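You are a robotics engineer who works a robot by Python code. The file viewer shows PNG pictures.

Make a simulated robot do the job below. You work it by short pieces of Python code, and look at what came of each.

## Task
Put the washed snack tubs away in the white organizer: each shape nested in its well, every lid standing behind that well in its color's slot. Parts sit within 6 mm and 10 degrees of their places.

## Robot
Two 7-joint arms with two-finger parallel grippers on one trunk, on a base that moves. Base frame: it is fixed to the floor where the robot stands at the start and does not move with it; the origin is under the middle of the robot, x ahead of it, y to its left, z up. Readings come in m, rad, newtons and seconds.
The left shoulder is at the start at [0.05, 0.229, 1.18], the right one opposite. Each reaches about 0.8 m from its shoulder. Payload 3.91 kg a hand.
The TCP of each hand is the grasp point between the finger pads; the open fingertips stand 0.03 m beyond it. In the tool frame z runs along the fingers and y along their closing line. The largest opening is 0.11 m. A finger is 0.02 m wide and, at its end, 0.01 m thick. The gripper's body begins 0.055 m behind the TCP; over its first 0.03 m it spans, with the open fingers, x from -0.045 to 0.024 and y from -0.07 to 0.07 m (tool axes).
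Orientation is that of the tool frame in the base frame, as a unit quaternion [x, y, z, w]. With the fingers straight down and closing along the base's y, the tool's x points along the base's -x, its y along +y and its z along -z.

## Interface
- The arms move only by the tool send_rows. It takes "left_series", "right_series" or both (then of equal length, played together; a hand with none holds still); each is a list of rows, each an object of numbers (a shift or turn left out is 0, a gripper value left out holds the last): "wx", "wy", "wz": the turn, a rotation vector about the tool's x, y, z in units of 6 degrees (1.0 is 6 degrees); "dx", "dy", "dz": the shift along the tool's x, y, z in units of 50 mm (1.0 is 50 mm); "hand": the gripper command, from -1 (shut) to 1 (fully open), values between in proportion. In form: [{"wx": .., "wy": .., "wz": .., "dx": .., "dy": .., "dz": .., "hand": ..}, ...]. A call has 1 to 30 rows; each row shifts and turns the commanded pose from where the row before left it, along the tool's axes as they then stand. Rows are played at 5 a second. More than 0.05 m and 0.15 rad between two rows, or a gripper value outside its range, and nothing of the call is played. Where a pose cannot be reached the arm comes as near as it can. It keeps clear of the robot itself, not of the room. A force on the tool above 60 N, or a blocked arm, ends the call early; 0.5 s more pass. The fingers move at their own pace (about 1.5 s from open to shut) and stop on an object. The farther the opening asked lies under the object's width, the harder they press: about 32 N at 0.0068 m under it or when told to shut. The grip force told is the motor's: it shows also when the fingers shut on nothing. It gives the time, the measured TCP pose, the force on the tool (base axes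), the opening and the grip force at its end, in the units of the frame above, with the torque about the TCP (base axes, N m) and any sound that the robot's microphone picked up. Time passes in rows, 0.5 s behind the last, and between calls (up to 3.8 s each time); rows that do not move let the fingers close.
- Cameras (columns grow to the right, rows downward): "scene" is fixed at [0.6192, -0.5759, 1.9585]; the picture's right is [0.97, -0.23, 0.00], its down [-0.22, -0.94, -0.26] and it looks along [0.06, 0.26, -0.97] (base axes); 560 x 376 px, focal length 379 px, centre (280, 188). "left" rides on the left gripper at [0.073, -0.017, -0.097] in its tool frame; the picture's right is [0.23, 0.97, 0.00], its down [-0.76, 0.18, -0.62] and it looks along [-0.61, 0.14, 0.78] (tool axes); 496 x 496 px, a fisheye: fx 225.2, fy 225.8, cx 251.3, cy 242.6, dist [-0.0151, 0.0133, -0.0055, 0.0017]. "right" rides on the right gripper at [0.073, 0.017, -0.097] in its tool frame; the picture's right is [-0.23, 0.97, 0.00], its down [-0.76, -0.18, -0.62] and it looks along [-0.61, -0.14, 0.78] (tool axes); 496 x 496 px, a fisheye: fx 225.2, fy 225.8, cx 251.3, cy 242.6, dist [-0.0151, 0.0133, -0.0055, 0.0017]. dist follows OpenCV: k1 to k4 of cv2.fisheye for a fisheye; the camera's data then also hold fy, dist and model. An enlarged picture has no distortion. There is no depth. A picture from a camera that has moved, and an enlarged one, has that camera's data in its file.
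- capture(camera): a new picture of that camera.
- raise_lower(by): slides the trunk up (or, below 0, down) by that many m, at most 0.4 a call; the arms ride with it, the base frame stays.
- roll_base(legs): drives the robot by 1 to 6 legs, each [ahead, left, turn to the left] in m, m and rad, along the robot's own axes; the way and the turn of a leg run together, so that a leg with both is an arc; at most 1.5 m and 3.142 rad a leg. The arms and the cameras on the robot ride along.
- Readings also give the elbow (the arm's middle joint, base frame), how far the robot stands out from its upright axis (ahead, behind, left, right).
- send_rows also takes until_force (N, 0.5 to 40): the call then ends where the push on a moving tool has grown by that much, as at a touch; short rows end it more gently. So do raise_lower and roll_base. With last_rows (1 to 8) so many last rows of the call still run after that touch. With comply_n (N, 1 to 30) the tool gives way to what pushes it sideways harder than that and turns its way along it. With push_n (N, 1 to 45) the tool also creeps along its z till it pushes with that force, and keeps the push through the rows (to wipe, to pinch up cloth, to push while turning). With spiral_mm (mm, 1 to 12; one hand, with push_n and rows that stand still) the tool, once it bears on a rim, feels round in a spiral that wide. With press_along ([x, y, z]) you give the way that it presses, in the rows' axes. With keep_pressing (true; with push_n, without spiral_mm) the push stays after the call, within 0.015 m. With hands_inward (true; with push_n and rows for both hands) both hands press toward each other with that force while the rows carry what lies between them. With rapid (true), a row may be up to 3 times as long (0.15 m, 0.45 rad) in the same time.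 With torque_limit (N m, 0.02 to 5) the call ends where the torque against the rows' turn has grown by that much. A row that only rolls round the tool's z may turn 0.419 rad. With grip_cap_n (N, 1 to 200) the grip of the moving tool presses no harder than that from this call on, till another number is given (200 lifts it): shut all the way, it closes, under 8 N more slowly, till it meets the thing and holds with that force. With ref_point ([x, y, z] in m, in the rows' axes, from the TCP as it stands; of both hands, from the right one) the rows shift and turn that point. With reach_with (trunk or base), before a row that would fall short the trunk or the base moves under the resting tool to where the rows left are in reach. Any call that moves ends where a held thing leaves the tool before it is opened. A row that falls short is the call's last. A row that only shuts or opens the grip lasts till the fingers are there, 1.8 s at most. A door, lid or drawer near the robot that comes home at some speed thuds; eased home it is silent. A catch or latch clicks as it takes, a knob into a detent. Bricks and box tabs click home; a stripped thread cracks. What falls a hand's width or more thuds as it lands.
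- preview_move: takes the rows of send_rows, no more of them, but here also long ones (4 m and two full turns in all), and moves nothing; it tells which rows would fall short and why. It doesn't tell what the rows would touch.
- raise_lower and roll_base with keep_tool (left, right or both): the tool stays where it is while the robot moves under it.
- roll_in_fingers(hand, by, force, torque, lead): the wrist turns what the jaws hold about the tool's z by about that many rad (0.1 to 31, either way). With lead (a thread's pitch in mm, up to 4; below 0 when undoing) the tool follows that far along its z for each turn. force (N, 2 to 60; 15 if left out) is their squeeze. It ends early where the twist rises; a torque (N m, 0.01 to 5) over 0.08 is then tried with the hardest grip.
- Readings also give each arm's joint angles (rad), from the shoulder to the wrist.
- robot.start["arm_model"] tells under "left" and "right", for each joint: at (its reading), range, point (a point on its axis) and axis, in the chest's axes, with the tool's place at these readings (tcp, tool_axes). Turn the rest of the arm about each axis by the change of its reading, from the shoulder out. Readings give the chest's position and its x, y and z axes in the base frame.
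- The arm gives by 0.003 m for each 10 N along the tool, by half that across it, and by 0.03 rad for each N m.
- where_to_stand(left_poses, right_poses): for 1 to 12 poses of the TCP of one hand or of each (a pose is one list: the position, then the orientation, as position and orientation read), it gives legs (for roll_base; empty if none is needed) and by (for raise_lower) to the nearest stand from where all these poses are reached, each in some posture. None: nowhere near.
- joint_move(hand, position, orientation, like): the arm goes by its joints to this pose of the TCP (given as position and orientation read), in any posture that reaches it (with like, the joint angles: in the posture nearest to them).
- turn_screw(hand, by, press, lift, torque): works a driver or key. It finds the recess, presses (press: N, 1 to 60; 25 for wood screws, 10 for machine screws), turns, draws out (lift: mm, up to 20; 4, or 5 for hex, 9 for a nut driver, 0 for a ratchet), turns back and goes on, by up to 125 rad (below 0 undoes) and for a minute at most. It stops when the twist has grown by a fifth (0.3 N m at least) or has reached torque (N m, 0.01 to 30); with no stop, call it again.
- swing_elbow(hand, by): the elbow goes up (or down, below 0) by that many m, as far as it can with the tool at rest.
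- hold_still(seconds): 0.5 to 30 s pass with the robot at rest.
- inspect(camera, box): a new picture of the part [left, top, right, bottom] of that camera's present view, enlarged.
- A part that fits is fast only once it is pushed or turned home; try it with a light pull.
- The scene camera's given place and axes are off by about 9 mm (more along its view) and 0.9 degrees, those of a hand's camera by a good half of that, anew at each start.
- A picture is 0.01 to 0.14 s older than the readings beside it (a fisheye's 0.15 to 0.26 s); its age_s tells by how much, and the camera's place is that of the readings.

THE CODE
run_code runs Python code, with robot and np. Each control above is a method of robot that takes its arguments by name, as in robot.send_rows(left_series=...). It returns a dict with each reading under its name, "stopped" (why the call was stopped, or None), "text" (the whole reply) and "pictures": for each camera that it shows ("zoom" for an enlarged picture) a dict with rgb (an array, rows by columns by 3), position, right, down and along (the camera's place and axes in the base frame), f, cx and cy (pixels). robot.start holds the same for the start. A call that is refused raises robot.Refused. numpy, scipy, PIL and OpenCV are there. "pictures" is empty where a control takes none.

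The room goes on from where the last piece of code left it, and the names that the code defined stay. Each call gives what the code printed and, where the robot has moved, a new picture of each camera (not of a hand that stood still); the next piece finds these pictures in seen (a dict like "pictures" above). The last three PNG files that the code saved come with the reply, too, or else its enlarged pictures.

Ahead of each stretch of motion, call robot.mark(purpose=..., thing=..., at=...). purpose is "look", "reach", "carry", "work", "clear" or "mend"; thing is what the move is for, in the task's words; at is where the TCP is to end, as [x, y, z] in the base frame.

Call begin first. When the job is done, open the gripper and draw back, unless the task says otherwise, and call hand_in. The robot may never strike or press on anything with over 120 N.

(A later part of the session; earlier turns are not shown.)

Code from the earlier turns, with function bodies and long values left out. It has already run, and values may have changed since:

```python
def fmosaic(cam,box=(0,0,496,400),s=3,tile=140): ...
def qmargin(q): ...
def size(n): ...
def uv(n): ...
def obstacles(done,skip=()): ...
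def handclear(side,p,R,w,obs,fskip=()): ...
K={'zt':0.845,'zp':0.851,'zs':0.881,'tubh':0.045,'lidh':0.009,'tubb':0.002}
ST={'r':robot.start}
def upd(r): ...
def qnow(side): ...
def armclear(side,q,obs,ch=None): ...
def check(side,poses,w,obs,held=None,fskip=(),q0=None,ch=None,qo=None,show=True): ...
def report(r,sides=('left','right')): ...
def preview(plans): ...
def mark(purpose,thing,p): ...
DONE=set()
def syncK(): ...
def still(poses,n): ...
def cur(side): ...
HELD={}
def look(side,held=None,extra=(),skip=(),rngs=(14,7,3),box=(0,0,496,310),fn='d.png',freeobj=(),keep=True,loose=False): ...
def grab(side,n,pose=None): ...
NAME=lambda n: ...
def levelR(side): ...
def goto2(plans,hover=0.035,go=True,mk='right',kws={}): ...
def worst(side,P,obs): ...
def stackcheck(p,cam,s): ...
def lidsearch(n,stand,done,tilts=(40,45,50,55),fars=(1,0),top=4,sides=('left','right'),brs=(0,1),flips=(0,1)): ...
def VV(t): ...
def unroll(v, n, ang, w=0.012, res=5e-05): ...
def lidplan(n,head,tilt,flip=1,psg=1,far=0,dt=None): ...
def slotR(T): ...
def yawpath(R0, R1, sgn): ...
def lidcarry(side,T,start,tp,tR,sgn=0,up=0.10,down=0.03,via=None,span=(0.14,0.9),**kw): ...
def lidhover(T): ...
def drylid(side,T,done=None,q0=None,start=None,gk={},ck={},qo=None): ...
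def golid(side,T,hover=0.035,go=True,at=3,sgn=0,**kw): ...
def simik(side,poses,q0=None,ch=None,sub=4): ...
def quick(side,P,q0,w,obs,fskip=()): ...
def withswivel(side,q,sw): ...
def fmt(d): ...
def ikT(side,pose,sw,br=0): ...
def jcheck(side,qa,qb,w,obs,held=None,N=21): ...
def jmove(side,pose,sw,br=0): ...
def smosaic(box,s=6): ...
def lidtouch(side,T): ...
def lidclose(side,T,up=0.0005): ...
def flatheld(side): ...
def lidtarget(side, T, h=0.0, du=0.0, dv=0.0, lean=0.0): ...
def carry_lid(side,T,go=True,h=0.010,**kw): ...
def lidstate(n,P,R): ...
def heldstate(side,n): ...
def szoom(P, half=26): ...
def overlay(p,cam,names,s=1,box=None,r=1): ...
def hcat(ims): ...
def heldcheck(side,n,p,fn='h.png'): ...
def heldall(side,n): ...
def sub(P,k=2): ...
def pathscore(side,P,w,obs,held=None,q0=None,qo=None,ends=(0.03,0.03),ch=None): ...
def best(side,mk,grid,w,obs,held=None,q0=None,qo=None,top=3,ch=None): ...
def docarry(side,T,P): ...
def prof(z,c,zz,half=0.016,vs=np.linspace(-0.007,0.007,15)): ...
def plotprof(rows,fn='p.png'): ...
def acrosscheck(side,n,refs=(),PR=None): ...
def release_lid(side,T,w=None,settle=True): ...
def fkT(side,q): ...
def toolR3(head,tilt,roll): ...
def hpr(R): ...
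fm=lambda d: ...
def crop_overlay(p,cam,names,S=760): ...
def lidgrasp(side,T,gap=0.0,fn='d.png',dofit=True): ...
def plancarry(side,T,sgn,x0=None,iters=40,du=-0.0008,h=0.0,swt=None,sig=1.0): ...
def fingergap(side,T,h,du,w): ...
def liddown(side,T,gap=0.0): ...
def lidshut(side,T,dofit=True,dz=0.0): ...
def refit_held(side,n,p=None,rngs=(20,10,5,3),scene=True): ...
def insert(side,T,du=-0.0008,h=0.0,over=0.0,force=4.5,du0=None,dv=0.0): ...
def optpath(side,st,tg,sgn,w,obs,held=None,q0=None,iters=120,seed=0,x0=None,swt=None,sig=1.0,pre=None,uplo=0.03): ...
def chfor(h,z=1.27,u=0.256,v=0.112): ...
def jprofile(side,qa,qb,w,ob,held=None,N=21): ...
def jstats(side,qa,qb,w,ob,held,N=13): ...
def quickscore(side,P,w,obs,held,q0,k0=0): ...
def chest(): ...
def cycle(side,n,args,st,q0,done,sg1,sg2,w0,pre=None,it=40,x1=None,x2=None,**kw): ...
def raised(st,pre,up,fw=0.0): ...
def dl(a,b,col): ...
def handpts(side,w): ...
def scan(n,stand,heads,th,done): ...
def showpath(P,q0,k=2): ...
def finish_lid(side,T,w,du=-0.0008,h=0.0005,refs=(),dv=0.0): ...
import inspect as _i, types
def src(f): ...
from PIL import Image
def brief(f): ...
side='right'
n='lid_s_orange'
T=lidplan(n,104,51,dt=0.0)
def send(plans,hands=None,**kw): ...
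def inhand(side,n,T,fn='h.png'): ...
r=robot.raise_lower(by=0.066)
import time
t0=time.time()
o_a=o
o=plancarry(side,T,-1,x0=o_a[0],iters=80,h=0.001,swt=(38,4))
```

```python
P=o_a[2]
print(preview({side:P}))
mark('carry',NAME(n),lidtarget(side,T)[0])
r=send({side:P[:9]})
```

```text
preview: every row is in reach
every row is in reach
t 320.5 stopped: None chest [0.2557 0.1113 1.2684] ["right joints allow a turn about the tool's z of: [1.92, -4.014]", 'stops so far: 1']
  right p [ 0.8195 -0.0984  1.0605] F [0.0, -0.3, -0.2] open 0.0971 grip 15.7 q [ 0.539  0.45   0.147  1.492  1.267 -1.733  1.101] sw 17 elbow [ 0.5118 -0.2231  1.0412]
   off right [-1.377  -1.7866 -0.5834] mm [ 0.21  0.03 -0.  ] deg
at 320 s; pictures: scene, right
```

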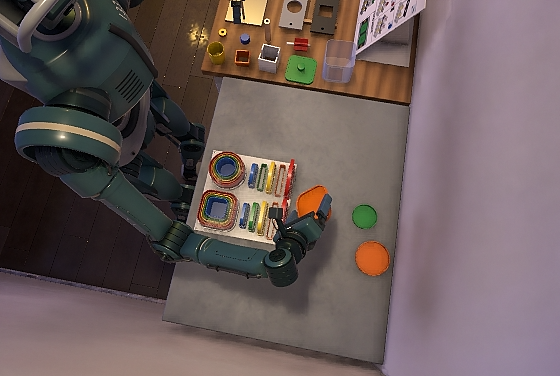

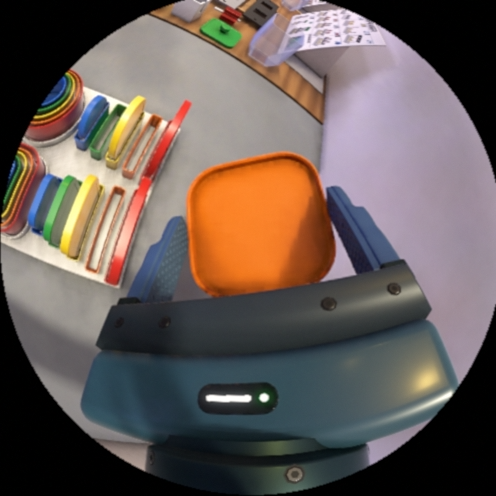

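```python
docarry(side,T,P[8:])
acrosscheck(side,n,refs=('lid_s_yellow','lid_s_red'))
```

```text
preview: every row is in reach
t 323.9 stopped: None chest [0.2555 0.1113 1.2684] ["right joints allow a turn about the tool's z of: [1.92, -4.538]", 'stops so far: 1']
  right p [ 0.7053 -0.1026  0.9631] F [-0.9, 0.5, -0.4] open 0.0971 grip 15.6 q [-0.035  0.714 -0.297  2.265  0.229 -1.386  0.777] sw 47 elbow [ 0.3742 -0.3027  1.0307]
   off right [ 1.0408 -1.2834  0.9292] mm [ 0.42 -0.07  0.06] deg
v59(r) n139 0.19px; 
  tool [ 0.7054 -0.1023  0.9629] vs reading [ 0.0118  0.2352 -0.2396] mm [ 0.09 -0.01  0.03] deg
lid_s_orange: centre du 0.3 dv -0.9 dz 38.2 mm | lean -0.1 yaw 0.1 deg | foot du 0.3 | roll 0.5
lid_s_orange: centre du 0.3 dv -0.9 dz 38.2 mm | lean -0.1 yaw 0.1 deg | foot du 0.3 | roll 0.5
Traceback (most recent call last):
  File "code195", line 3, in <module>
    acrosscheck(side,n,refs=('lid_s_yellow','lid_s_red'))
    ~~~~~~~~~~~^^^^^^^^^^^^^^^^^^^^^^^^^^^^^^^^^^^^^^^^^^
TypeError: slotuv() takes 2 positional arguments but 3 were given
at 324 s; pictures: scene, right, h.png
```

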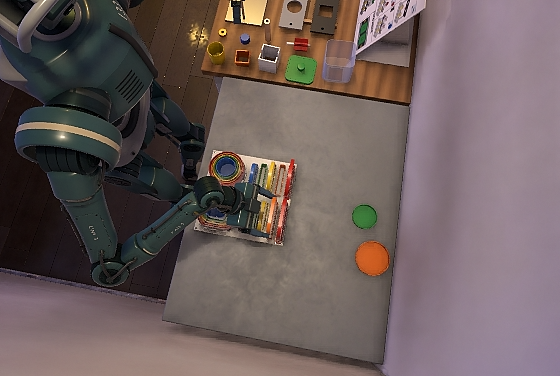

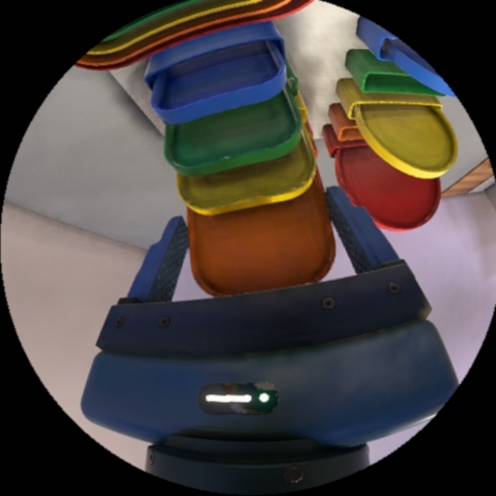

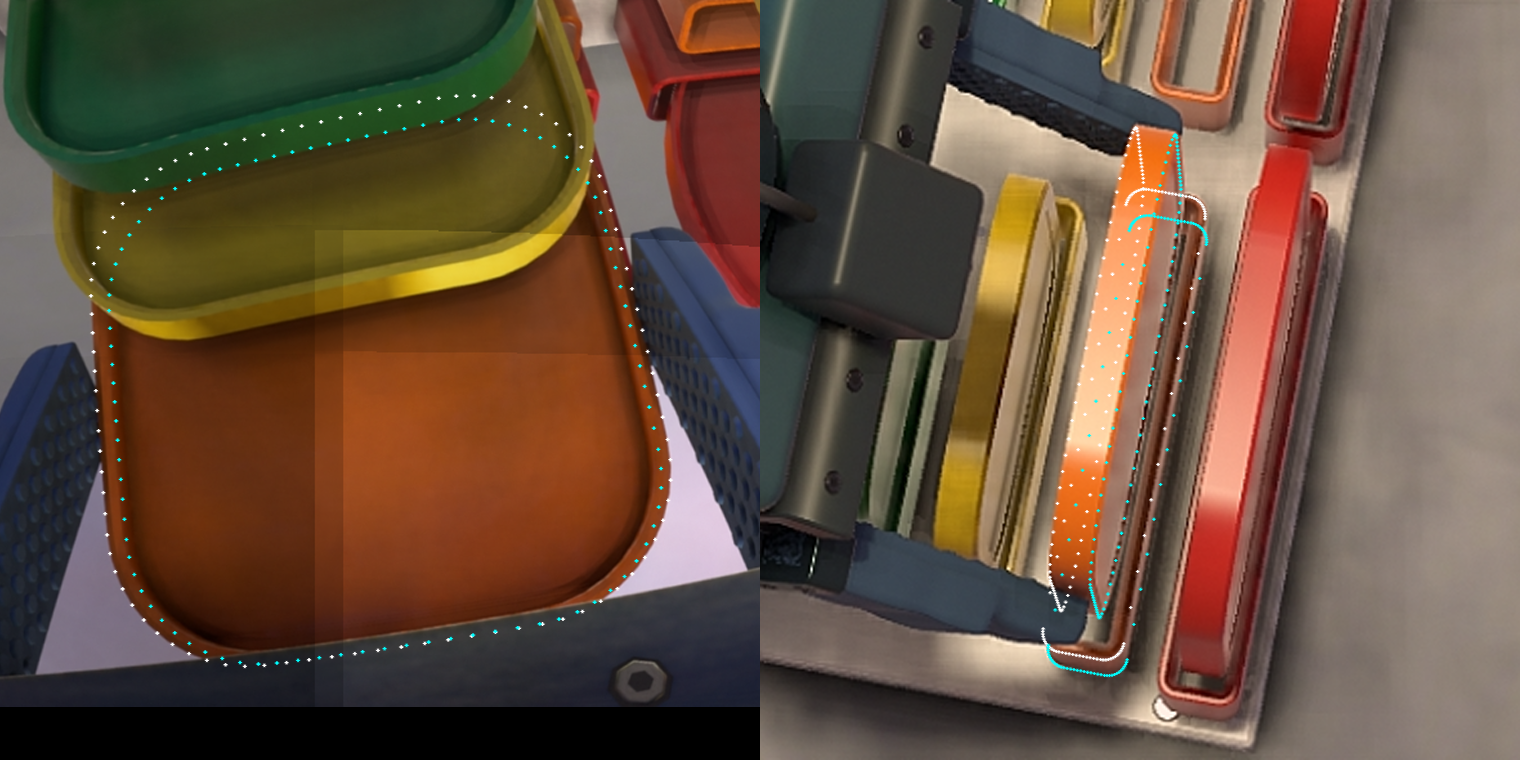

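```python
acrosscheck(side,n,refs=('r_orange','s_yellow'))
for w in (0.104,0.107,0.11):
    print(w,fingergap(side,T,0.0005,-0.0008,w))
```

```text
lid_s_orange: centre du 0.3 dv -0.9 dz 38.2 mm | lean -0.1 yaw 0.1 deg | foot du 0.3 | roll 0.5
0.104 (np.float64(9.0), 'lid_s_yellow')
0.107 (np.float64(10.5), 'lid_s_yellow')
0.11 (np.float64(11.1), 'slot_s_orange')
at 324 s; pictures: p.png
```

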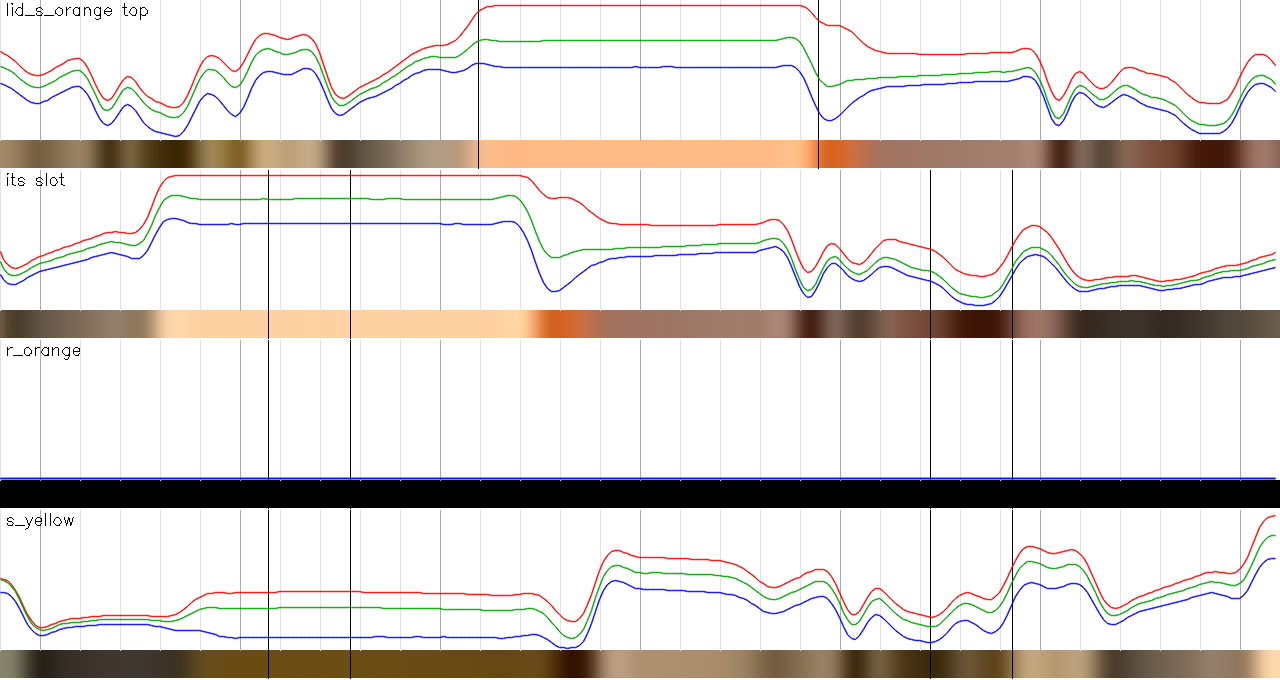

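```python
finish_lid(side,T,0.11,du=-0.0006,h=0.0005,refs=('s_yellow',))
print(DONE)
```

```text
t 326.4 stopped: None chest [0.2555 0.1112 1.2684] ["right joints allow a turn about the tool's z of: [1.745, -5.061]", 'stops so far: 1']
  right p [ 0.704  -0.0999  0.9244] F [0.5, 0.1, 0.3] open 0.0971 grip 15.3 q [-0.08   0.682 -0.339  2.182  0.143 -1.279  0.784] sw 46 elbow [ 0.3621 -0.2999  1.025 ]
   off right [-0.5075  1.4042 -0.771 ] mm [-0.04 -0.2  -0.01] deg
lid_s_orange: centre du -1.1 dv 1.6 dz -0.5 mm | lean -0.0 yaw -0.0 deg | foot du -1.1 | roll 0.0
[0.422  0.2862 0.3   ] [-0.0199 -0.0301  0.01  ]
t 327.0 stopped: None chest [0.2555 0.1113 1.2684] ["right joints allow a turn about the tool's z of: [1.745, -5.061]", 'stops so far: 1']
  right p [ 0.7039 -0.0998  0.9242] F [-0.1, 0.4, -0.4] open 0.1099 grip 0.1 q [-0.08   0.682 -0.339  2.182  0.143 -1.279  0.785] sw 46 elbow [ 0.3621 -0.2999  1.025 ]
lid_s_orange: centre du -1.1 dv 1.6 dz -0.0 mm | lean -0.0 yaw -0.0 deg | foot du -1.1 | roll 0.0
{'tub_r_yellow', 'tub_s_blue', 'tub_r_orange', 'tub_s_green', 'lid_s_orange', 'tub_r_blue', 'lid_r_blue', 'tub_r_red', 'lid_s_red', 'lid_s_green', 'lid_r_yellow', 'tub_s_orange', 'lid_s_blue', 'lid_s_yellow', 'tub_s_yellow', 'lid_r_red', 'tub_r_green', 'tub_s_red'}
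at 328 s; pictures: scene, right, p.png, h.png
```

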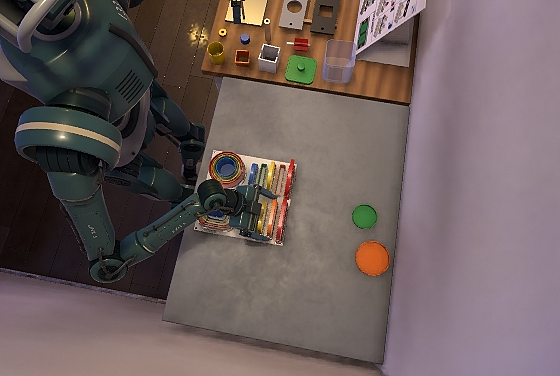

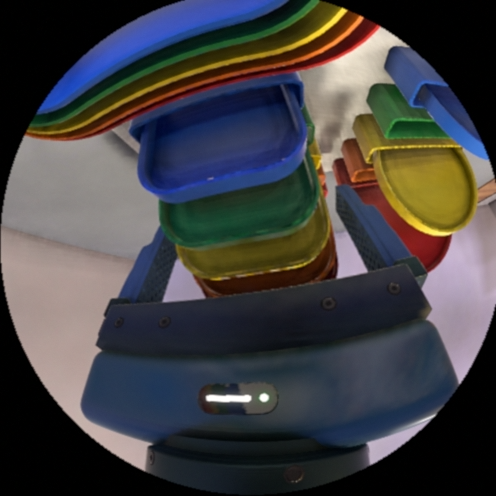

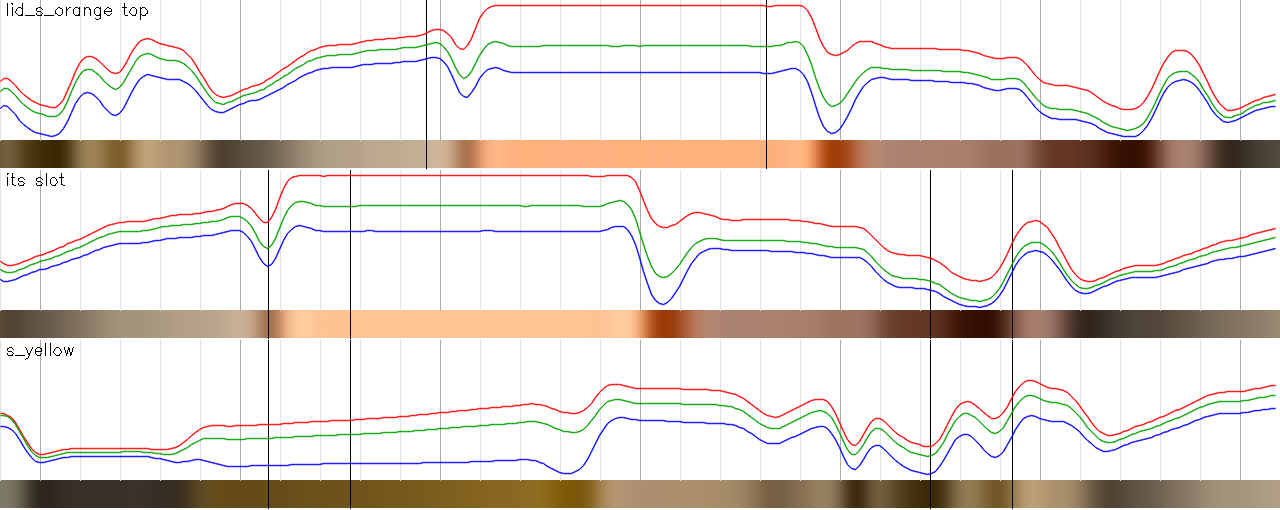

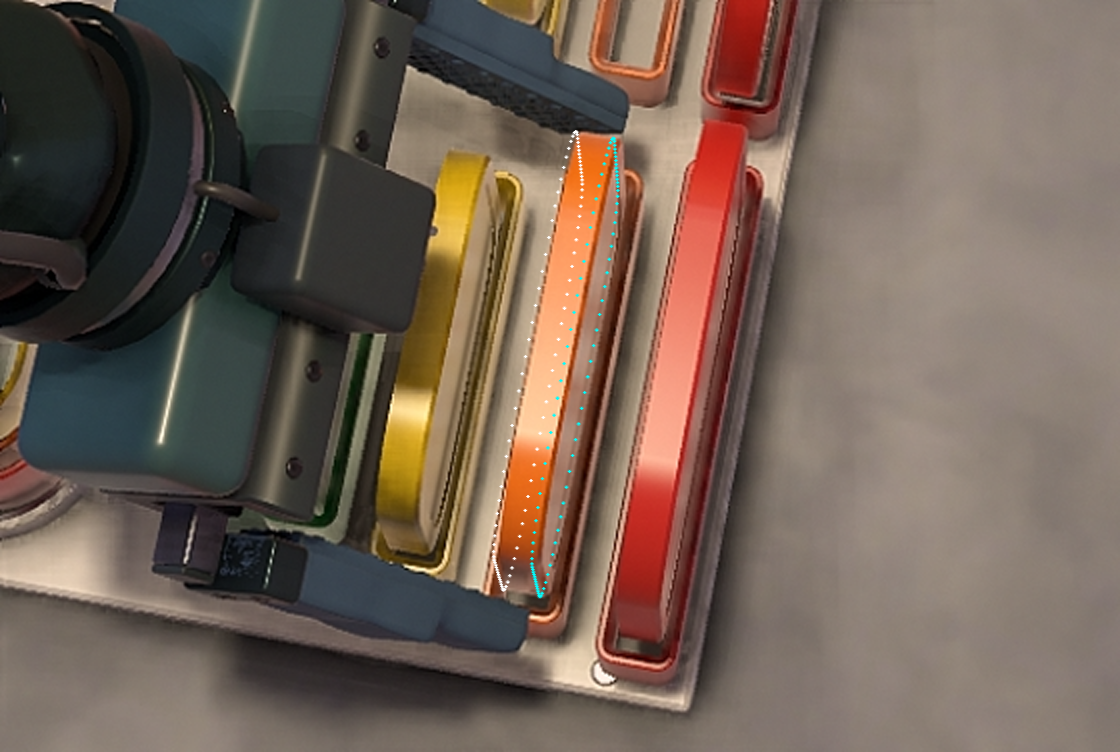

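```python
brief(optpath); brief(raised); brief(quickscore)
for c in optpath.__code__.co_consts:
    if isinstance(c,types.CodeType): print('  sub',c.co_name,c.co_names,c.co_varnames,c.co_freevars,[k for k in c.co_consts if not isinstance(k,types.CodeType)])
n='lid_r_orange'
ob=obstacles(DONE)
for head in (-5,-15,-25,-35):
  for th in (51,54):
    T=lidplan(n,head,th,dt=0.0)
    s='h%d th%d hand %s'%(head,th,np.round([handclear(side,*T['pk'],T['w'],ob,fskip=('table',))[0]],3))
    for sw in (60,80,100,120):
        q=ikT(side,T['pk'],sw)
        if q is None: s+=' | %d -'%sw; continue
        a=armclear(side,q,ob)
        s+=' | %d q4 %.2f m %.2f cl %.3f %s'%(sw,q[3],np.min(qmargin(q)),a[0],a[1][-7:])
    print(s)
for th in (48,51,54,57):
    T=lidplan(n,-15,th,dt=0.0); print(th,'place',handclear(side,*T['pl'],0.0976,obstacles(DONE,skip=(n,))))
```

```text
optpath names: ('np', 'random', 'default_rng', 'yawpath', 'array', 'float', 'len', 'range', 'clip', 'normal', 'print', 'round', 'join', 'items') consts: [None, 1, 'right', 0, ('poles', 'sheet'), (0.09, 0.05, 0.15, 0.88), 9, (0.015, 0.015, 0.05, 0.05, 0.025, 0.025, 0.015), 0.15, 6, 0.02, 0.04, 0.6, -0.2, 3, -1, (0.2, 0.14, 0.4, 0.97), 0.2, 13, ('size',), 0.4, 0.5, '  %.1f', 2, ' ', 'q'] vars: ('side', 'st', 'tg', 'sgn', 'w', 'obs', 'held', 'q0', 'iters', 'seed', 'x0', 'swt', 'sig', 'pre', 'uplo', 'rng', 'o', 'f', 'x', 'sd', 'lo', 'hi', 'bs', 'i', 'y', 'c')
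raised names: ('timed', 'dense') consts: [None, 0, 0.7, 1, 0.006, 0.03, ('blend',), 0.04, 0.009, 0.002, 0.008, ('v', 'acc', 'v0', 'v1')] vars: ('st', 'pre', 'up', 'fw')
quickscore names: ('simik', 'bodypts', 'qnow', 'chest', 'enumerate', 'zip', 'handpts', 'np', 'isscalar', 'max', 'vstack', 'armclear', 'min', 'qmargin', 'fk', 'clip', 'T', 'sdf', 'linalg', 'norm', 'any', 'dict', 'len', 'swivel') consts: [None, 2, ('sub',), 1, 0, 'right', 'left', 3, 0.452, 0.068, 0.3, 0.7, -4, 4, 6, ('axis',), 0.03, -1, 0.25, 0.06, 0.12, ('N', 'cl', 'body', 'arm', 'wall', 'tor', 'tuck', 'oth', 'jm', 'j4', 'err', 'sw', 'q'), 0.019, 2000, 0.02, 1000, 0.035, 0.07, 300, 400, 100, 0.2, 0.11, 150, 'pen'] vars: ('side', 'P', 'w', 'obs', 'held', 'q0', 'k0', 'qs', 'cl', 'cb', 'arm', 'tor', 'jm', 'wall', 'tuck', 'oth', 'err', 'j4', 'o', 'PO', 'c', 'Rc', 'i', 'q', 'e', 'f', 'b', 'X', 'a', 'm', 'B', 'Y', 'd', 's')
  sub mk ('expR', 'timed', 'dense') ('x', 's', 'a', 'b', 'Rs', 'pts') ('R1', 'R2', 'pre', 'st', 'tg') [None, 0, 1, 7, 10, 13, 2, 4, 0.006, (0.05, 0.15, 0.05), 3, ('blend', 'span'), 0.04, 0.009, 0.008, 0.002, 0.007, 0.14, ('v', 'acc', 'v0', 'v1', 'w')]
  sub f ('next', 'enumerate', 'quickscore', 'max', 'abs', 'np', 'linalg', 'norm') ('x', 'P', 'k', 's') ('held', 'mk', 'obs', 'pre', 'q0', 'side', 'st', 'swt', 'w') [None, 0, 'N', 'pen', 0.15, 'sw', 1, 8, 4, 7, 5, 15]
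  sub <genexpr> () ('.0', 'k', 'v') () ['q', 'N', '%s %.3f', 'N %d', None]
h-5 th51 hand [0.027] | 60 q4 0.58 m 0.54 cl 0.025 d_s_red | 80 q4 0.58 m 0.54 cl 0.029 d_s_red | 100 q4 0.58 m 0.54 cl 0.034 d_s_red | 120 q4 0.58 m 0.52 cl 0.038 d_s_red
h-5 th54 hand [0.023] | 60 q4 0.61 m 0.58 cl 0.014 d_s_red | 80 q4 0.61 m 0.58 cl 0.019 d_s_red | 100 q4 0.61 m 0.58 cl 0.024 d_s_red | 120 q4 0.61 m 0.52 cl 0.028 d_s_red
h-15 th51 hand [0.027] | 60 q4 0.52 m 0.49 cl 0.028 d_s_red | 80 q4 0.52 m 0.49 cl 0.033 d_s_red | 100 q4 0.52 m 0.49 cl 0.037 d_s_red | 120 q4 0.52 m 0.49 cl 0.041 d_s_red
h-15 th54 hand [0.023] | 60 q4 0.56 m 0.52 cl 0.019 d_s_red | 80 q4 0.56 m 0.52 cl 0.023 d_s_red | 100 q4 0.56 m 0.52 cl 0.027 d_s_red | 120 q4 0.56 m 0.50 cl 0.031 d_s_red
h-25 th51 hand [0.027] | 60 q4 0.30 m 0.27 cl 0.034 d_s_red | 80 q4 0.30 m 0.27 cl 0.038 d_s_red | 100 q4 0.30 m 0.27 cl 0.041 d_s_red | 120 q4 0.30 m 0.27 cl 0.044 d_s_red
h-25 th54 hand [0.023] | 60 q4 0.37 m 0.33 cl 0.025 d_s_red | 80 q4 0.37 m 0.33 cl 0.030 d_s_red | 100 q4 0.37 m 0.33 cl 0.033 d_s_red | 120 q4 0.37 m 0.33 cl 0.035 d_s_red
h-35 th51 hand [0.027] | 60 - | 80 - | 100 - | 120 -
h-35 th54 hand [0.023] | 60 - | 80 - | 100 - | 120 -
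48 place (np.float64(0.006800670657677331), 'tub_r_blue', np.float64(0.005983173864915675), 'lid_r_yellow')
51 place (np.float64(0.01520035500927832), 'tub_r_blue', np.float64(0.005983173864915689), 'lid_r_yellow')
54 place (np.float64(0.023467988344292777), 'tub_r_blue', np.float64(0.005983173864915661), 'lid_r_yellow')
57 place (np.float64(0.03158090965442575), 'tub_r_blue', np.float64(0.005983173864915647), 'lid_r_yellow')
at 328 s; pictures: none, as the robot has not moved
```

```python
t0=time.time()
C1=cycle(side,n,(-15,53),cur(side),qnow(side),DONE,-1,1,0.11,it=70,dt=0.0)
print(time.time()-t0)
print(type(C1['o1']),len(C1['o1']))
```

```text
== lid_r_orange (-15, 53) -1 1 [np.float64(0.024), 'table', np.float64(0.02), 'lid_r_green']
  37.0 [ 0.1   0.07  0.19  0.97  0.02  0.    0.03  0.14  0.06  0.12 -0.05  0.    0.08] N 28 cl 0.021 body 0.015 arm 0.050 wall 0.074 tor 0.138 tuck 0.682 oth 0.410 jm 0.442 j4 0.194 err 0.000 sw 78.912 pen 4.958 [ 1.04  0.48 -1.29  0.74  0.31 -0.66 -1.9 ]
   pick q [ 1.02  0.38 -1.3   0.55  0.27 -0.54 -1.87] (np.float64(0.02602943948942793), 'lid_s_red', np.float64(0.15347645049313574))
  55.5 [ 0.13  0.11  0.04  0.82  0.02 -0.06  0.    0.15  0.02  0.    0.07 -0.01 -0.03] N 28 cl 0.019 body 0.024 arm 0.026 wall 0.102 tor 0.111 tuck 0.420 oth 0.296 jm 0.069 j4 0.255 err 0.000 sw 32.985 pen 22.597 [ 0.28  0.42 -0.69  2.15  0.01 -1.66  0.89]
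   seat q [ 0.22  0.44 -0.71  2.07 -0.03 -1.54  0.92] [np.float64(0.022), 'tub_r_blue', np.float64(0.006), 'lid_r_yellow'] (np.float64(0.07062175931091783), 'tub_s_blue', np.float64(0.1094831035499693))
32.77959489822388
<class 'tuple'> 3
at 328 s; pictures: none, as the robot has not moved
```

```python
T=C1['T']
q1=simik(side,[C1['o1'][2][-1],T['pk']],q0=C1['o1'][1]['q'])
print(type(q1),q1[-1] if isinstance(q1,list) else q1)
showpath(C1['o1'][2],qnow(side),k=2)
print()
showpath(C1['o2'][2],q1[-1][0] if isinstance(q1[-1],tuple) else q1[-1],k=2)
```

```text
<class 'list'> (array([ 1.0164,  0.3812, -1.2994,  0.5487,  0.2712, -0.5358, -1.8724]), np.float64(1.5765915070338966e-05))
   [ 0.704 -0.1    0.924] [ 0. 39.  0.] sw 46 [-0.08  0.68 -0.34  2.18  0.14 -1.28  0.78]
   [ 0.704 -0.1    0.95 ] [ 0. 39.  0.] sw 46 [-0.04  0.69 -0.32  2.24  0.19 -1.37  0.78]
   [ 0.713 -0.101  1.009] [ 0. 39.  0.] sw 45 [ 0.09  0.71 -0.27  2.32  0.32 -1.55  0.75]
   [ 0.757 -0.106  1.028] [  2.  38. -13.] sw 49 [ 0.29  0.77 -0.34  2.18  0.47 -1.54  0.48]
   [ 0.792 -0.109  1.03 ] [  3.  37. -28.] sw 52 [ 0.43  0.8  -0.42  2.04  0.56 -1.48  0.2 ]
   [ 0.822 -0.113  1.031] [  4.  35. -43.] sw 55 [ 0.56  0.81 -0.51  1.91  0.63 -1.44 -0.1 ]
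   [ 0.85  -0.117  1.03 ] [  1.  35. -61.] sw 57 [ 0.68  0.8  -0.61  1.78  0.65 -1.41 -0.38]
   [ 0.876 -0.121  1.028] [ -7.  36. -83.] sw 59 [ 0.78  0.77 -0.72  1.68  0.58 -1.4  -0.61]
   [ 0.902 -0.125  1.024] [ -13.   39. -102.] sw 61 [ 0.86  0.75 -0.83  1.57  0.51 -1.35 -0.84]
   [ 0.928 -0.13   1.018] [ -16.   43. -120.] sw 64 [ 0.92  0.72 -0.93  1.47  0.44 -1.27 -1.05]
   [ 0.954 -0.135  1.009] [ -18.   47. -137.] sw 68 [ 0.98  0.69 -1.02  1.34  0.39 -1.16 -1.28]
   [ 0.981 -0.142  0.997] [ -17.   49. -152.] sw 71 [ 1.04  0.64 -1.11  1.18  0.38 -1.03 -1.53]
   [ 1.006 -0.147  0.972] [ -16.   51. -167.] sw 75 [ 1.07  0.58 -1.2   0.98  0.37 -0.86 -1.77]
   [ 1.013 -0.149  0.937] [ -15.   53. -178.] sw 78 [ 1.06  0.52 -1.28  0.83  0.34 -0.72 -1.9 ]
   [ 1.013 -0.149  0.914] [-15.  53. 180.] sw 79 [ 1.04  0.48 -1.29  0.74  0.31 -0.66 -1.9 ]

   [ 1.013 -0.149  0.879] [-15.  53. 180.] sw 79 [ 1.02  0.38 -1.3   0.55  0.27 -0.54 -1.87]
   [ 1.013 -0.149  0.905] [ -15.   53. -179.] sw 79 [ 1.03  0.46 -1.29  0.7   0.3  -0.63 -1.89]
   [ 1.013 -0.149  0.953] [ -16.   51. -168.] sw 75 [ 1.07  0.53 -1.21  0.86  0.4  -0.79 -1.81]
   [ 1.001 -0.147  0.996] [ -16.   47. -152.] sw 70 [ 1.08  0.59 -1.11  1.03  0.47 -0.97 -1.64]
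   [ 0.97  -0.141  1.017] [ -15.   44. -136.] sw 67 [ 1.04  0.67 -1.02  1.24  0.5  -1.13 -1.39]
   [ 0.937 -0.134  1.026] [ -13.   42. -118.] sw 65 [ 0.96  0.73 -0.92  1.42  0.53 -1.24 -1.12]
   [ 0.905 -0.124  1.034] [ -13.   40. -102.] sw 62 [ 0.89  0.75 -0.85  1.57  0.52 -1.36 -0.83]
   [ 0.876 -0.11   1.04 ] [-13.  38. -86.] sw 59 [ 0.82  0.74 -0.77  1.7   0.5  -1.47 -0.53]
   [ 0.847 -0.093  1.046] [-12.  37. -70.] sw 55 [ 0.76  0.71 -0.7   1.81  0.47 -1.58 -0.24]
   [ 0.819 -0.073  1.052] [-10.  36. -52.] sw 50 [ 0.69  0.66 -0.62  1.92  0.44 -1.68  0.04]
   [ 0.789 -0.049  1.058] [ -6.  36. -33.] sw 44 [ 0.62  0.59 -0.56  2.04  0.39 -1.78  0.31]
   [ 0.754 -0.019  1.064] [ -3.  36. -14.] sw 38 [ 0.55  0.48 -0.54  2.15  0.3  -1.88  0.58]
   [0.709 0.02  1.048] [-0. 37. -0.] sw 32 [ 0.45  0.37 -0.61  2.26  0.13 -1.93  0.83]
   [0.705 0.023 0.987] [-0. 37. -0.] sw 33 [ 0.32  0.41 -0.67  2.19  0.04 -1.74  0.88]
   [0.705 0.023 0.962] [-0. 37. -0.] sw 33 [ 0.28  0.42 -0.69  2.15  0.01 -1.66  0.89]
at 328 s; pictures: none, as the robot has not moved
```

```python
def simcarry(side,T,q1,sgn,x0,done,iters=100,swt=None,seed=0,sig=1.0,h=0.001):
    n=T['n']; old=HELD.get(side)
    grab(side,n,pose=T['pk'])
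    hp=heldall(side,n)
    tg=lidtarget(side,T,h=K['zs']-K['zp']+0.01,du=-0.0008)
    o=optpath(side,T['pk'],tg,sgn,2*size(n)[0],obstacles(done,skip=(n,)),held=hp,q0=q1,x0=x0,iters=iters,swt=swt,seed=seed,sig=sig)
    HELD[side]=old
    return o
print(HELD)
qp=q1[-1][0]
res=[]
for seed,x0 in ((0,C1['o2'][0]),(1,[0.13,0.10,0.1,0.9,0,-0.02,0,0,0,0,0,-0.2,0]),(2,[0.13,0.10,0.1,0.9,0,0.03,0,0,-0.2,0.2,0,-0.3,0.2])):
    res.append(simcarry(side,T,qp,1,x0,DONE,iters=110,swt=(48,5),seed=seed))
```

```text
{'left': (array([-0.0105, -0.0001,  0.0288]), array([[-0.5506, -0.1443,  0.8222],
       [-0.2602,  0.9655, -0.0048],
       [-0.7932, -0.2166, -0.5692]])), 'right': (array([-0.0102, -0.0002,  0.0308]), array([[ 0.0034,  0.6329,  0.7742],
       [ 1.    , -0.0034, -0.0016],
       [ 0.0016,  0.7742, -0.6329]]))}
  51.9 [ 0.12  0.11  0.04  0.79  0.06 -0.12  0.01  0.3   0.27  0.28  0.29  0.25  0.  ] N 30 cl 0.019 body 0.024 arm 0.026 wall 0.075 tor 0.151 tuck 0.681 oth 0.296 jm 0.148 j4 0.251 err 0.000 sw 52.405 pen 14.216 [ 0.53  0.62 -0.99  2.15  0.19 -1.63  1.2 ]
  58.3 [ 0.15  0.13  0.04  0.82 -0.03  0.   -0.01 -0.11 -0.06 -0.14 -0.02 -0.2   0.02] N 29 cl 0.038 body 0.024 arm 0.026 wall 0.132 tor 0.125 tuck 0.474 oth 0.296 jm 0.057 j4 0.248 err 0.000 sw 48.233 pen 23.394 [ 0.46  0.59 -0.91  2.15  0.15 -1.64  1.13]
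  51.9 [ 0.14  0.12  0.04  0.93  0.11  0.04 -0.06 -0.12  0.42  0.4   0.59  0.07  0.31] N 29 cl 0.018 body 0.024 arm 0.026 wall 0.112 tor 0.123 tuck 0.496 oth 0.297 jm 0.186 j4 0.225 err 0.000 sw 38.025 pen 12.731 [ 0.33  0.48 -0.76  2.15  0.06 -1.65  0.97]
at 328 s; pictures: none, as the robot has not moved
```

```python
ob=obstacles(DONE)
hov=(T['pk'][0]+[0,0,0.035],T['pk'][1])
o=optpath(side,cur(side),hov,-1,0.11,ob,x0=C1['o1'][0],iters=120,swt=(85,6),seed=3,sig=0.7)
P=o[2]
_=check(side,P,0.11,ob)
print([round(float(e[0][0])*1000) for e in _[1]]); print([round(float(e[0][2])*1000) for e in _[1]]); print([round(float(e[1][0])*1000) for e in _[1]])
showpath(P,qnow(side),k=3)
print(preview({side:P}))
```

```text
36.1 [ 0.09  0.07  0.23  0.97 -0.    0.01  0.03 -0.05  0.02  0.06 -0.01 -0.06  0.  ] N 28 cl 0.019 body 0.015 arm 0.051 wall 0.083 tor 0.138 tuck 0.682 oth 0.410 jm 0.455 j4 0.225 err 0.000 sw 81.908 pen 4.958 [ 1.06  0.48 -1.35  0.74  0.34 -0.65 -1.87]
right 28 rows | body 0.015 tub_s_blue@0 | fing 0.004 lid_s_orange@0 | arm 0.051 lid_s_red@28 | torso 0.138 @0 | other 0.342 @0 | jm 0.225 q4@3 | err 0.000
   swivel [46, 45, 47, 51, 56, 61, 66, 71, 77, 81] 81 q_end [ 1.06  0.48 -1.35  0.74  0.33 -0.65 -1.87]
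[15, 24, 41, 67, 92, 89, 80, 73, 68, 64, 60, 56, 54, 54, 56, 62, 68, 72, 78, 87, 94, 103, 108, 105, 98, 88, 78, 67, 59]
[4, 4, 4, 4, 15, 16, 18, 24, 28, 33, 37, 42, 47, 52, 58, 64, 71, 79, 88, 90, 90, 82, 71, 62, 57, 55, 48, 36, 28]
[86, 86, 84, 83, 87, 91, 92, 92, 94, 95, 97, 99, 102, 104, 107, 109, 111, 114, 116, 116, 113, 111, 107, 101, 92, 80, 67, 57, 51]
   [ 0.704 -0.1    0.924] [ 0. 39.  0.] sw 46 [-0.08  0.68 -0.34  2.18  0.14 -1.28  0.78]
   [ 0.706 -0.1    0.976] [ 0. 39.  0.] sw 46 [ 0.01  0.71 -0.3   2.29  0.24 -1.45  0.77]
   [ 0.775 -0.104  1.019] [ -2.  38. -14.] sw 47 [ 0.34  0.72 -0.38  2.11  0.4  -1.55  0.51]
   [ 0.823 -0.109  1.023] [ -8.  37. -42.] sw 52 [ 0.56  0.74 -0.55  1.91  0.44 -1.53  0.13]
   [ 0.863 -0.115  1.022] [-13.  38. -70.] sw 57 [ 0.73  0.74 -0.7   1.74  0.45 -1.47 -0.25]
   [ 0.899 -0.121  1.016] [-18.  43. -97.] sw 61 [ 0.84  0.72 -0.86  1.59  0.39 -1.37 -0.6 ]
   [ 0.935 -0.129  1.008] [ -19.   48. -121.] sw 67 [ 0.93  0.71 -1.    1.44  0.34 -1.23 -0.94]
   [ 0.972 -0.139  0.997] [ -18.   51. -144.] sw 72 [ 1.02  0.66 -1.13  1.24  0.34 -1.06 -1.32]
   [ 1.007 -0.147  0.968] [ -16.   52. -167.] sw 77 [ 1.09  0.58 -1.26  0.97  0.37 -0.84 -1.71]
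   [ 1.013 -0.149  0.922] [-15.  53. 180.] sw 82 [ 1.07  0.5  -1.35  0.78  0.35 -0.67 -1.88]
  preview: every row is in reach
every row is in reach
at 328 s; pictures: scene
```

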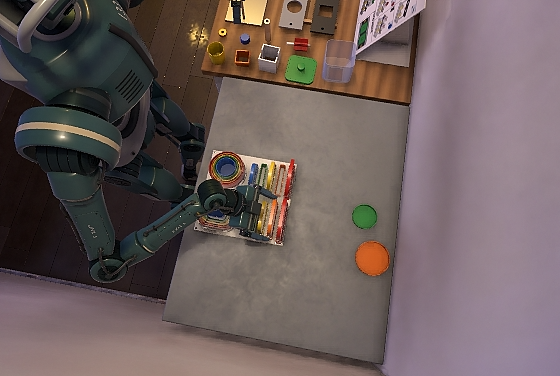

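```python
mark('reach',NAME(n),T['pk'][0])
r=send({side:still(P,2) if len(P)<=29 else P},{side:{0:0.11}})
old=uv(n).copy()
p=look(side,freeobj=[n])
print(old,uv(n))
```

```text
t 333.8 stopped: None chest [0.2566 0.1115 1.2706] ["right joints allow a turn about the tool's z of: [6.283, -1.745]", 'stops so far: 1']
  right p [ 1.0134 -0.1511  0.9146] F [1.4, -0.2, -0.4] open 0.1099 grip 0.1 q [ 1.056  0.478 -1.333  0.735  0.328 -0.651 -1.885] sw 81 elbow [ 0.6019 -0.1986  1.1341]
   off right [ 0.0604 -2.3174  0.9609] mm [-0.36  0.11 -0.16] deg
v60(r) n75 0.14px; 
  tool [ 1.0135 -0.1503  0.9159] vs reading [0.1096 0.7588 1.2824] mm [-0.03  0.05  0.  ] deg
[ 1.0301 -0.1532] [ 1.0285 -0.1533]
at 334 s; pictures: scene, right, d.png
```

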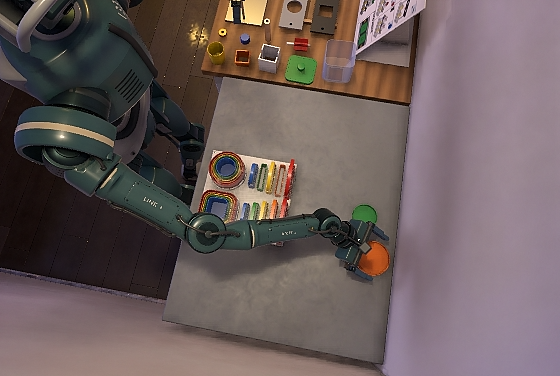

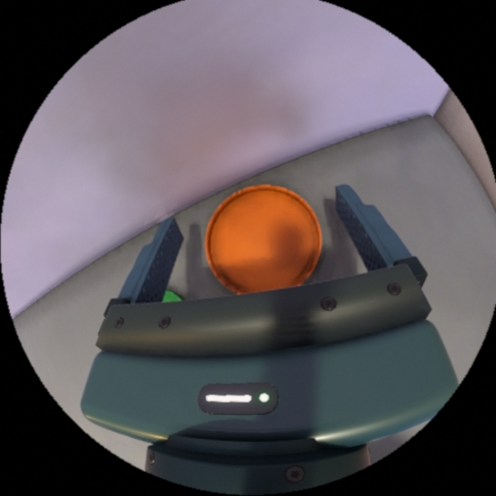

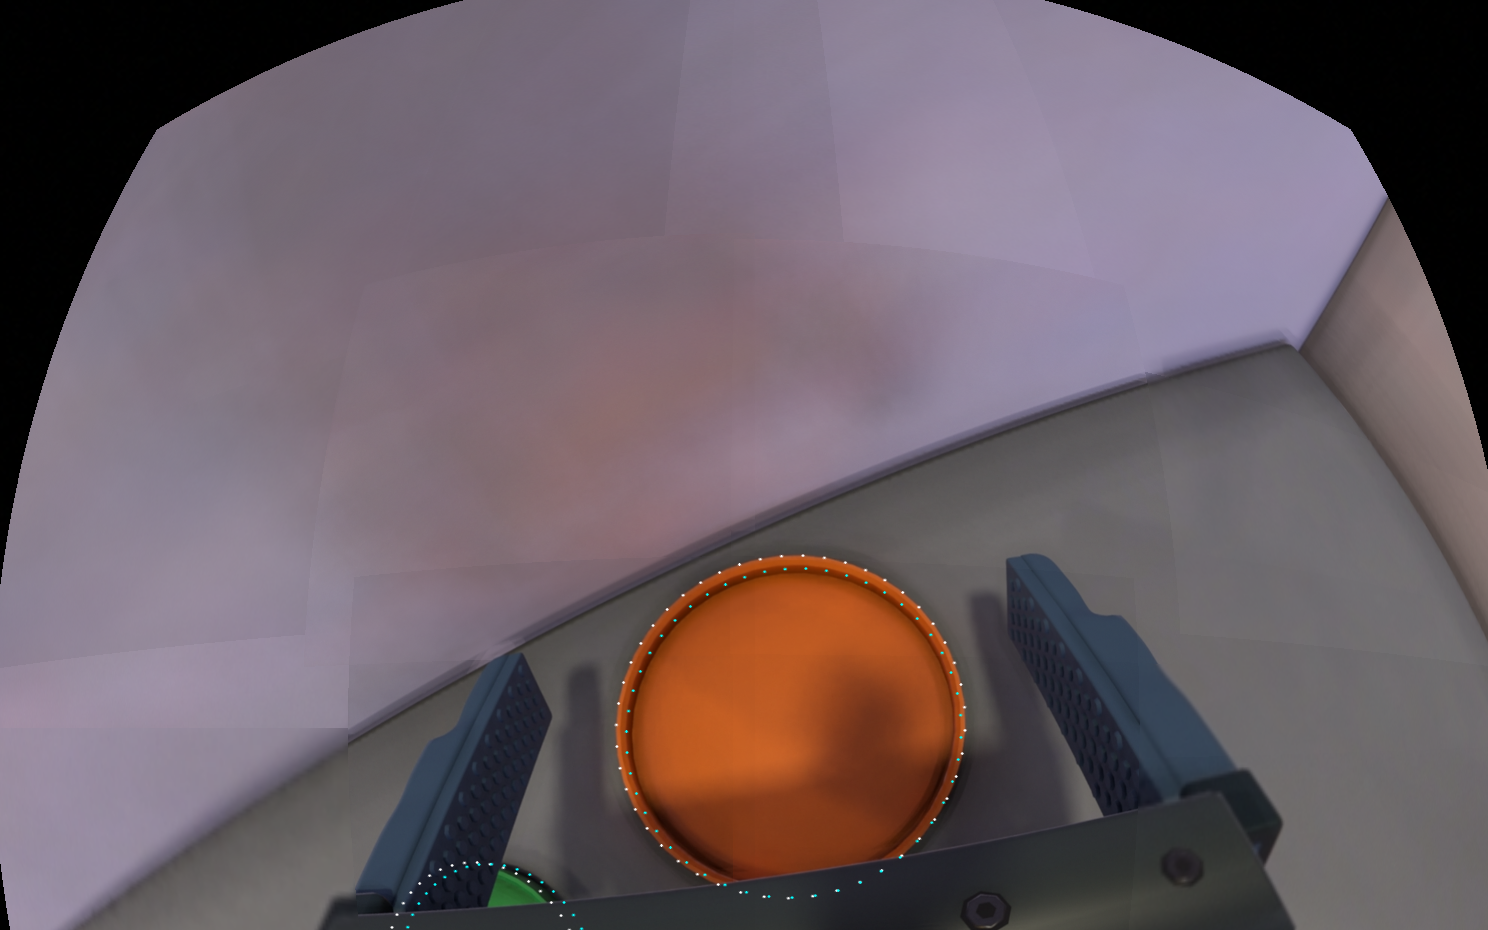

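```python
lidgrasp(side,T,gap=0.0003)
print(ST['r']['right_gripper_force'],ST['r']['right_opening'],T['H0'])
```

```text
t 337.1 stopped: None chest [0.2563 0.1117 1.2706] ["right joints allow a turn about the tool's z of: [6.283, -1.745]", 'stops so far: 1']
  right p [ 1.0122 -0.1482  0.8757] F [0.0, -0.4, 1.7] open 0.096 grip 12.4 q [ 1.016  0.382 -1.333  0.545  0.267 -0.524 -1.833] sw 81 elbow [ 0.6004 -0.169   1.1194]
   off right [ 0.514   0.5728 -2.2391] mm [-0.03 -0.23  0.  ] deg
   opening 0.096 lid 0.09764582832629382
   mean F [ 0.0174 -0.3507  2.36  ]
v61(r) n7 0.21px; 
  tool [ 1.0126 -0.1494  0.8762] vs reading [ 0.4194 -1.1585  0.4696] mm [ 0.17  0.02 -0.  ] deg
v61(r) n64 0.11px; 
   lid change [ 4.8 -0.8 -1.1] [0.1139 0.0689 0.1507]
   corner rel lid [-3.6  0.8 -0.9] in hand [-0.0075 -0.0001  0.0321]
12.9 0.0959 (array([-0.0075, -0.0001,  0.0321]), array([[ 0.5784, -0.1577,  0.8004],
       [-0.2588, -0.9659, -0.0033],
       [ 0.7736, -0.2052, -0.5995]]))
at 338 s; pictures: scene, right, h.png
```

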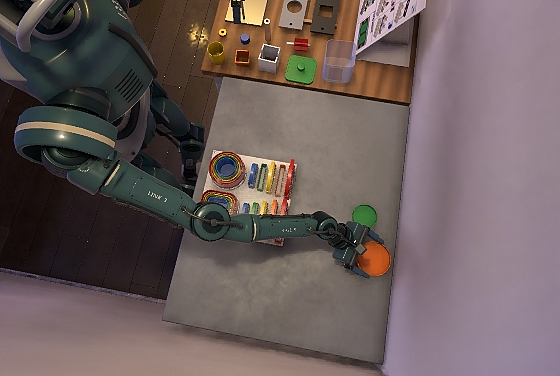

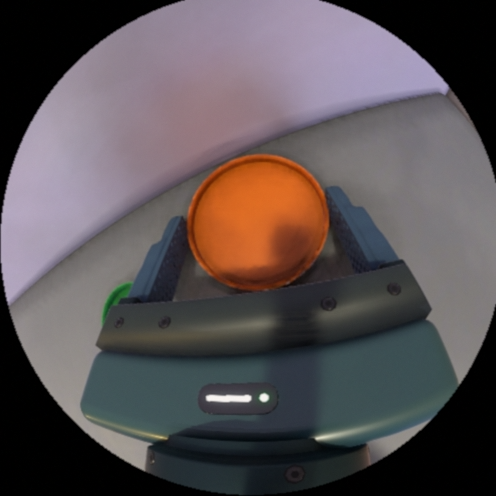

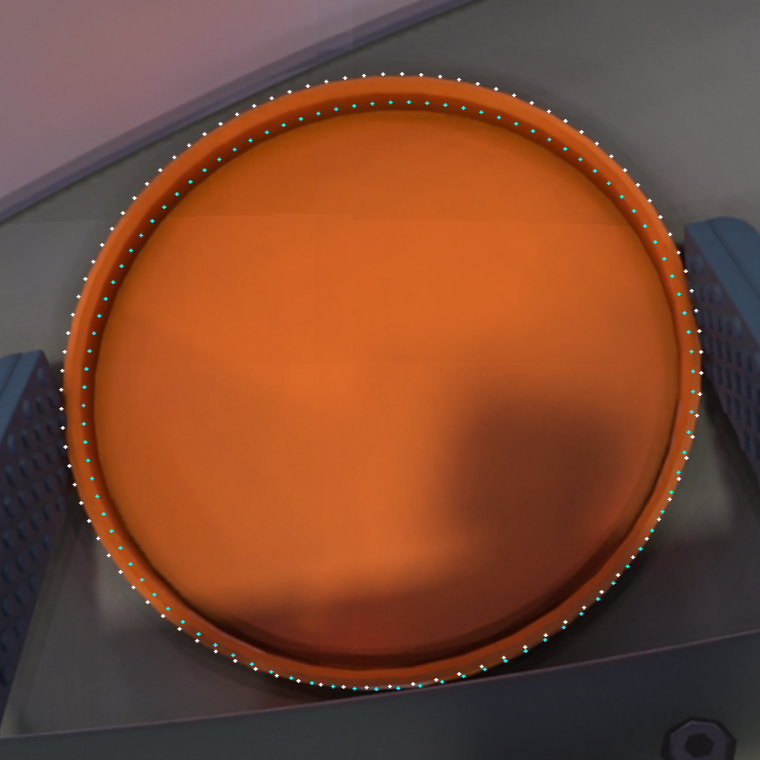

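```python
upd(robot.hold_still(seconds=0.5))
r=ST['r']; print(r['right_gripper_force'],r['right_opening'],r['right_mean force'])
p=inhand(side,n,T)
Image.fromarray(p['rgb'][380:930,480:1120]).resize((1280,1100),Image.LANCZOS).save('a.png')
```

```text
15.5 0.096 [0.32, -0.38, 1.37]
at 338 s; pictures: scene, h.png, a.png
```

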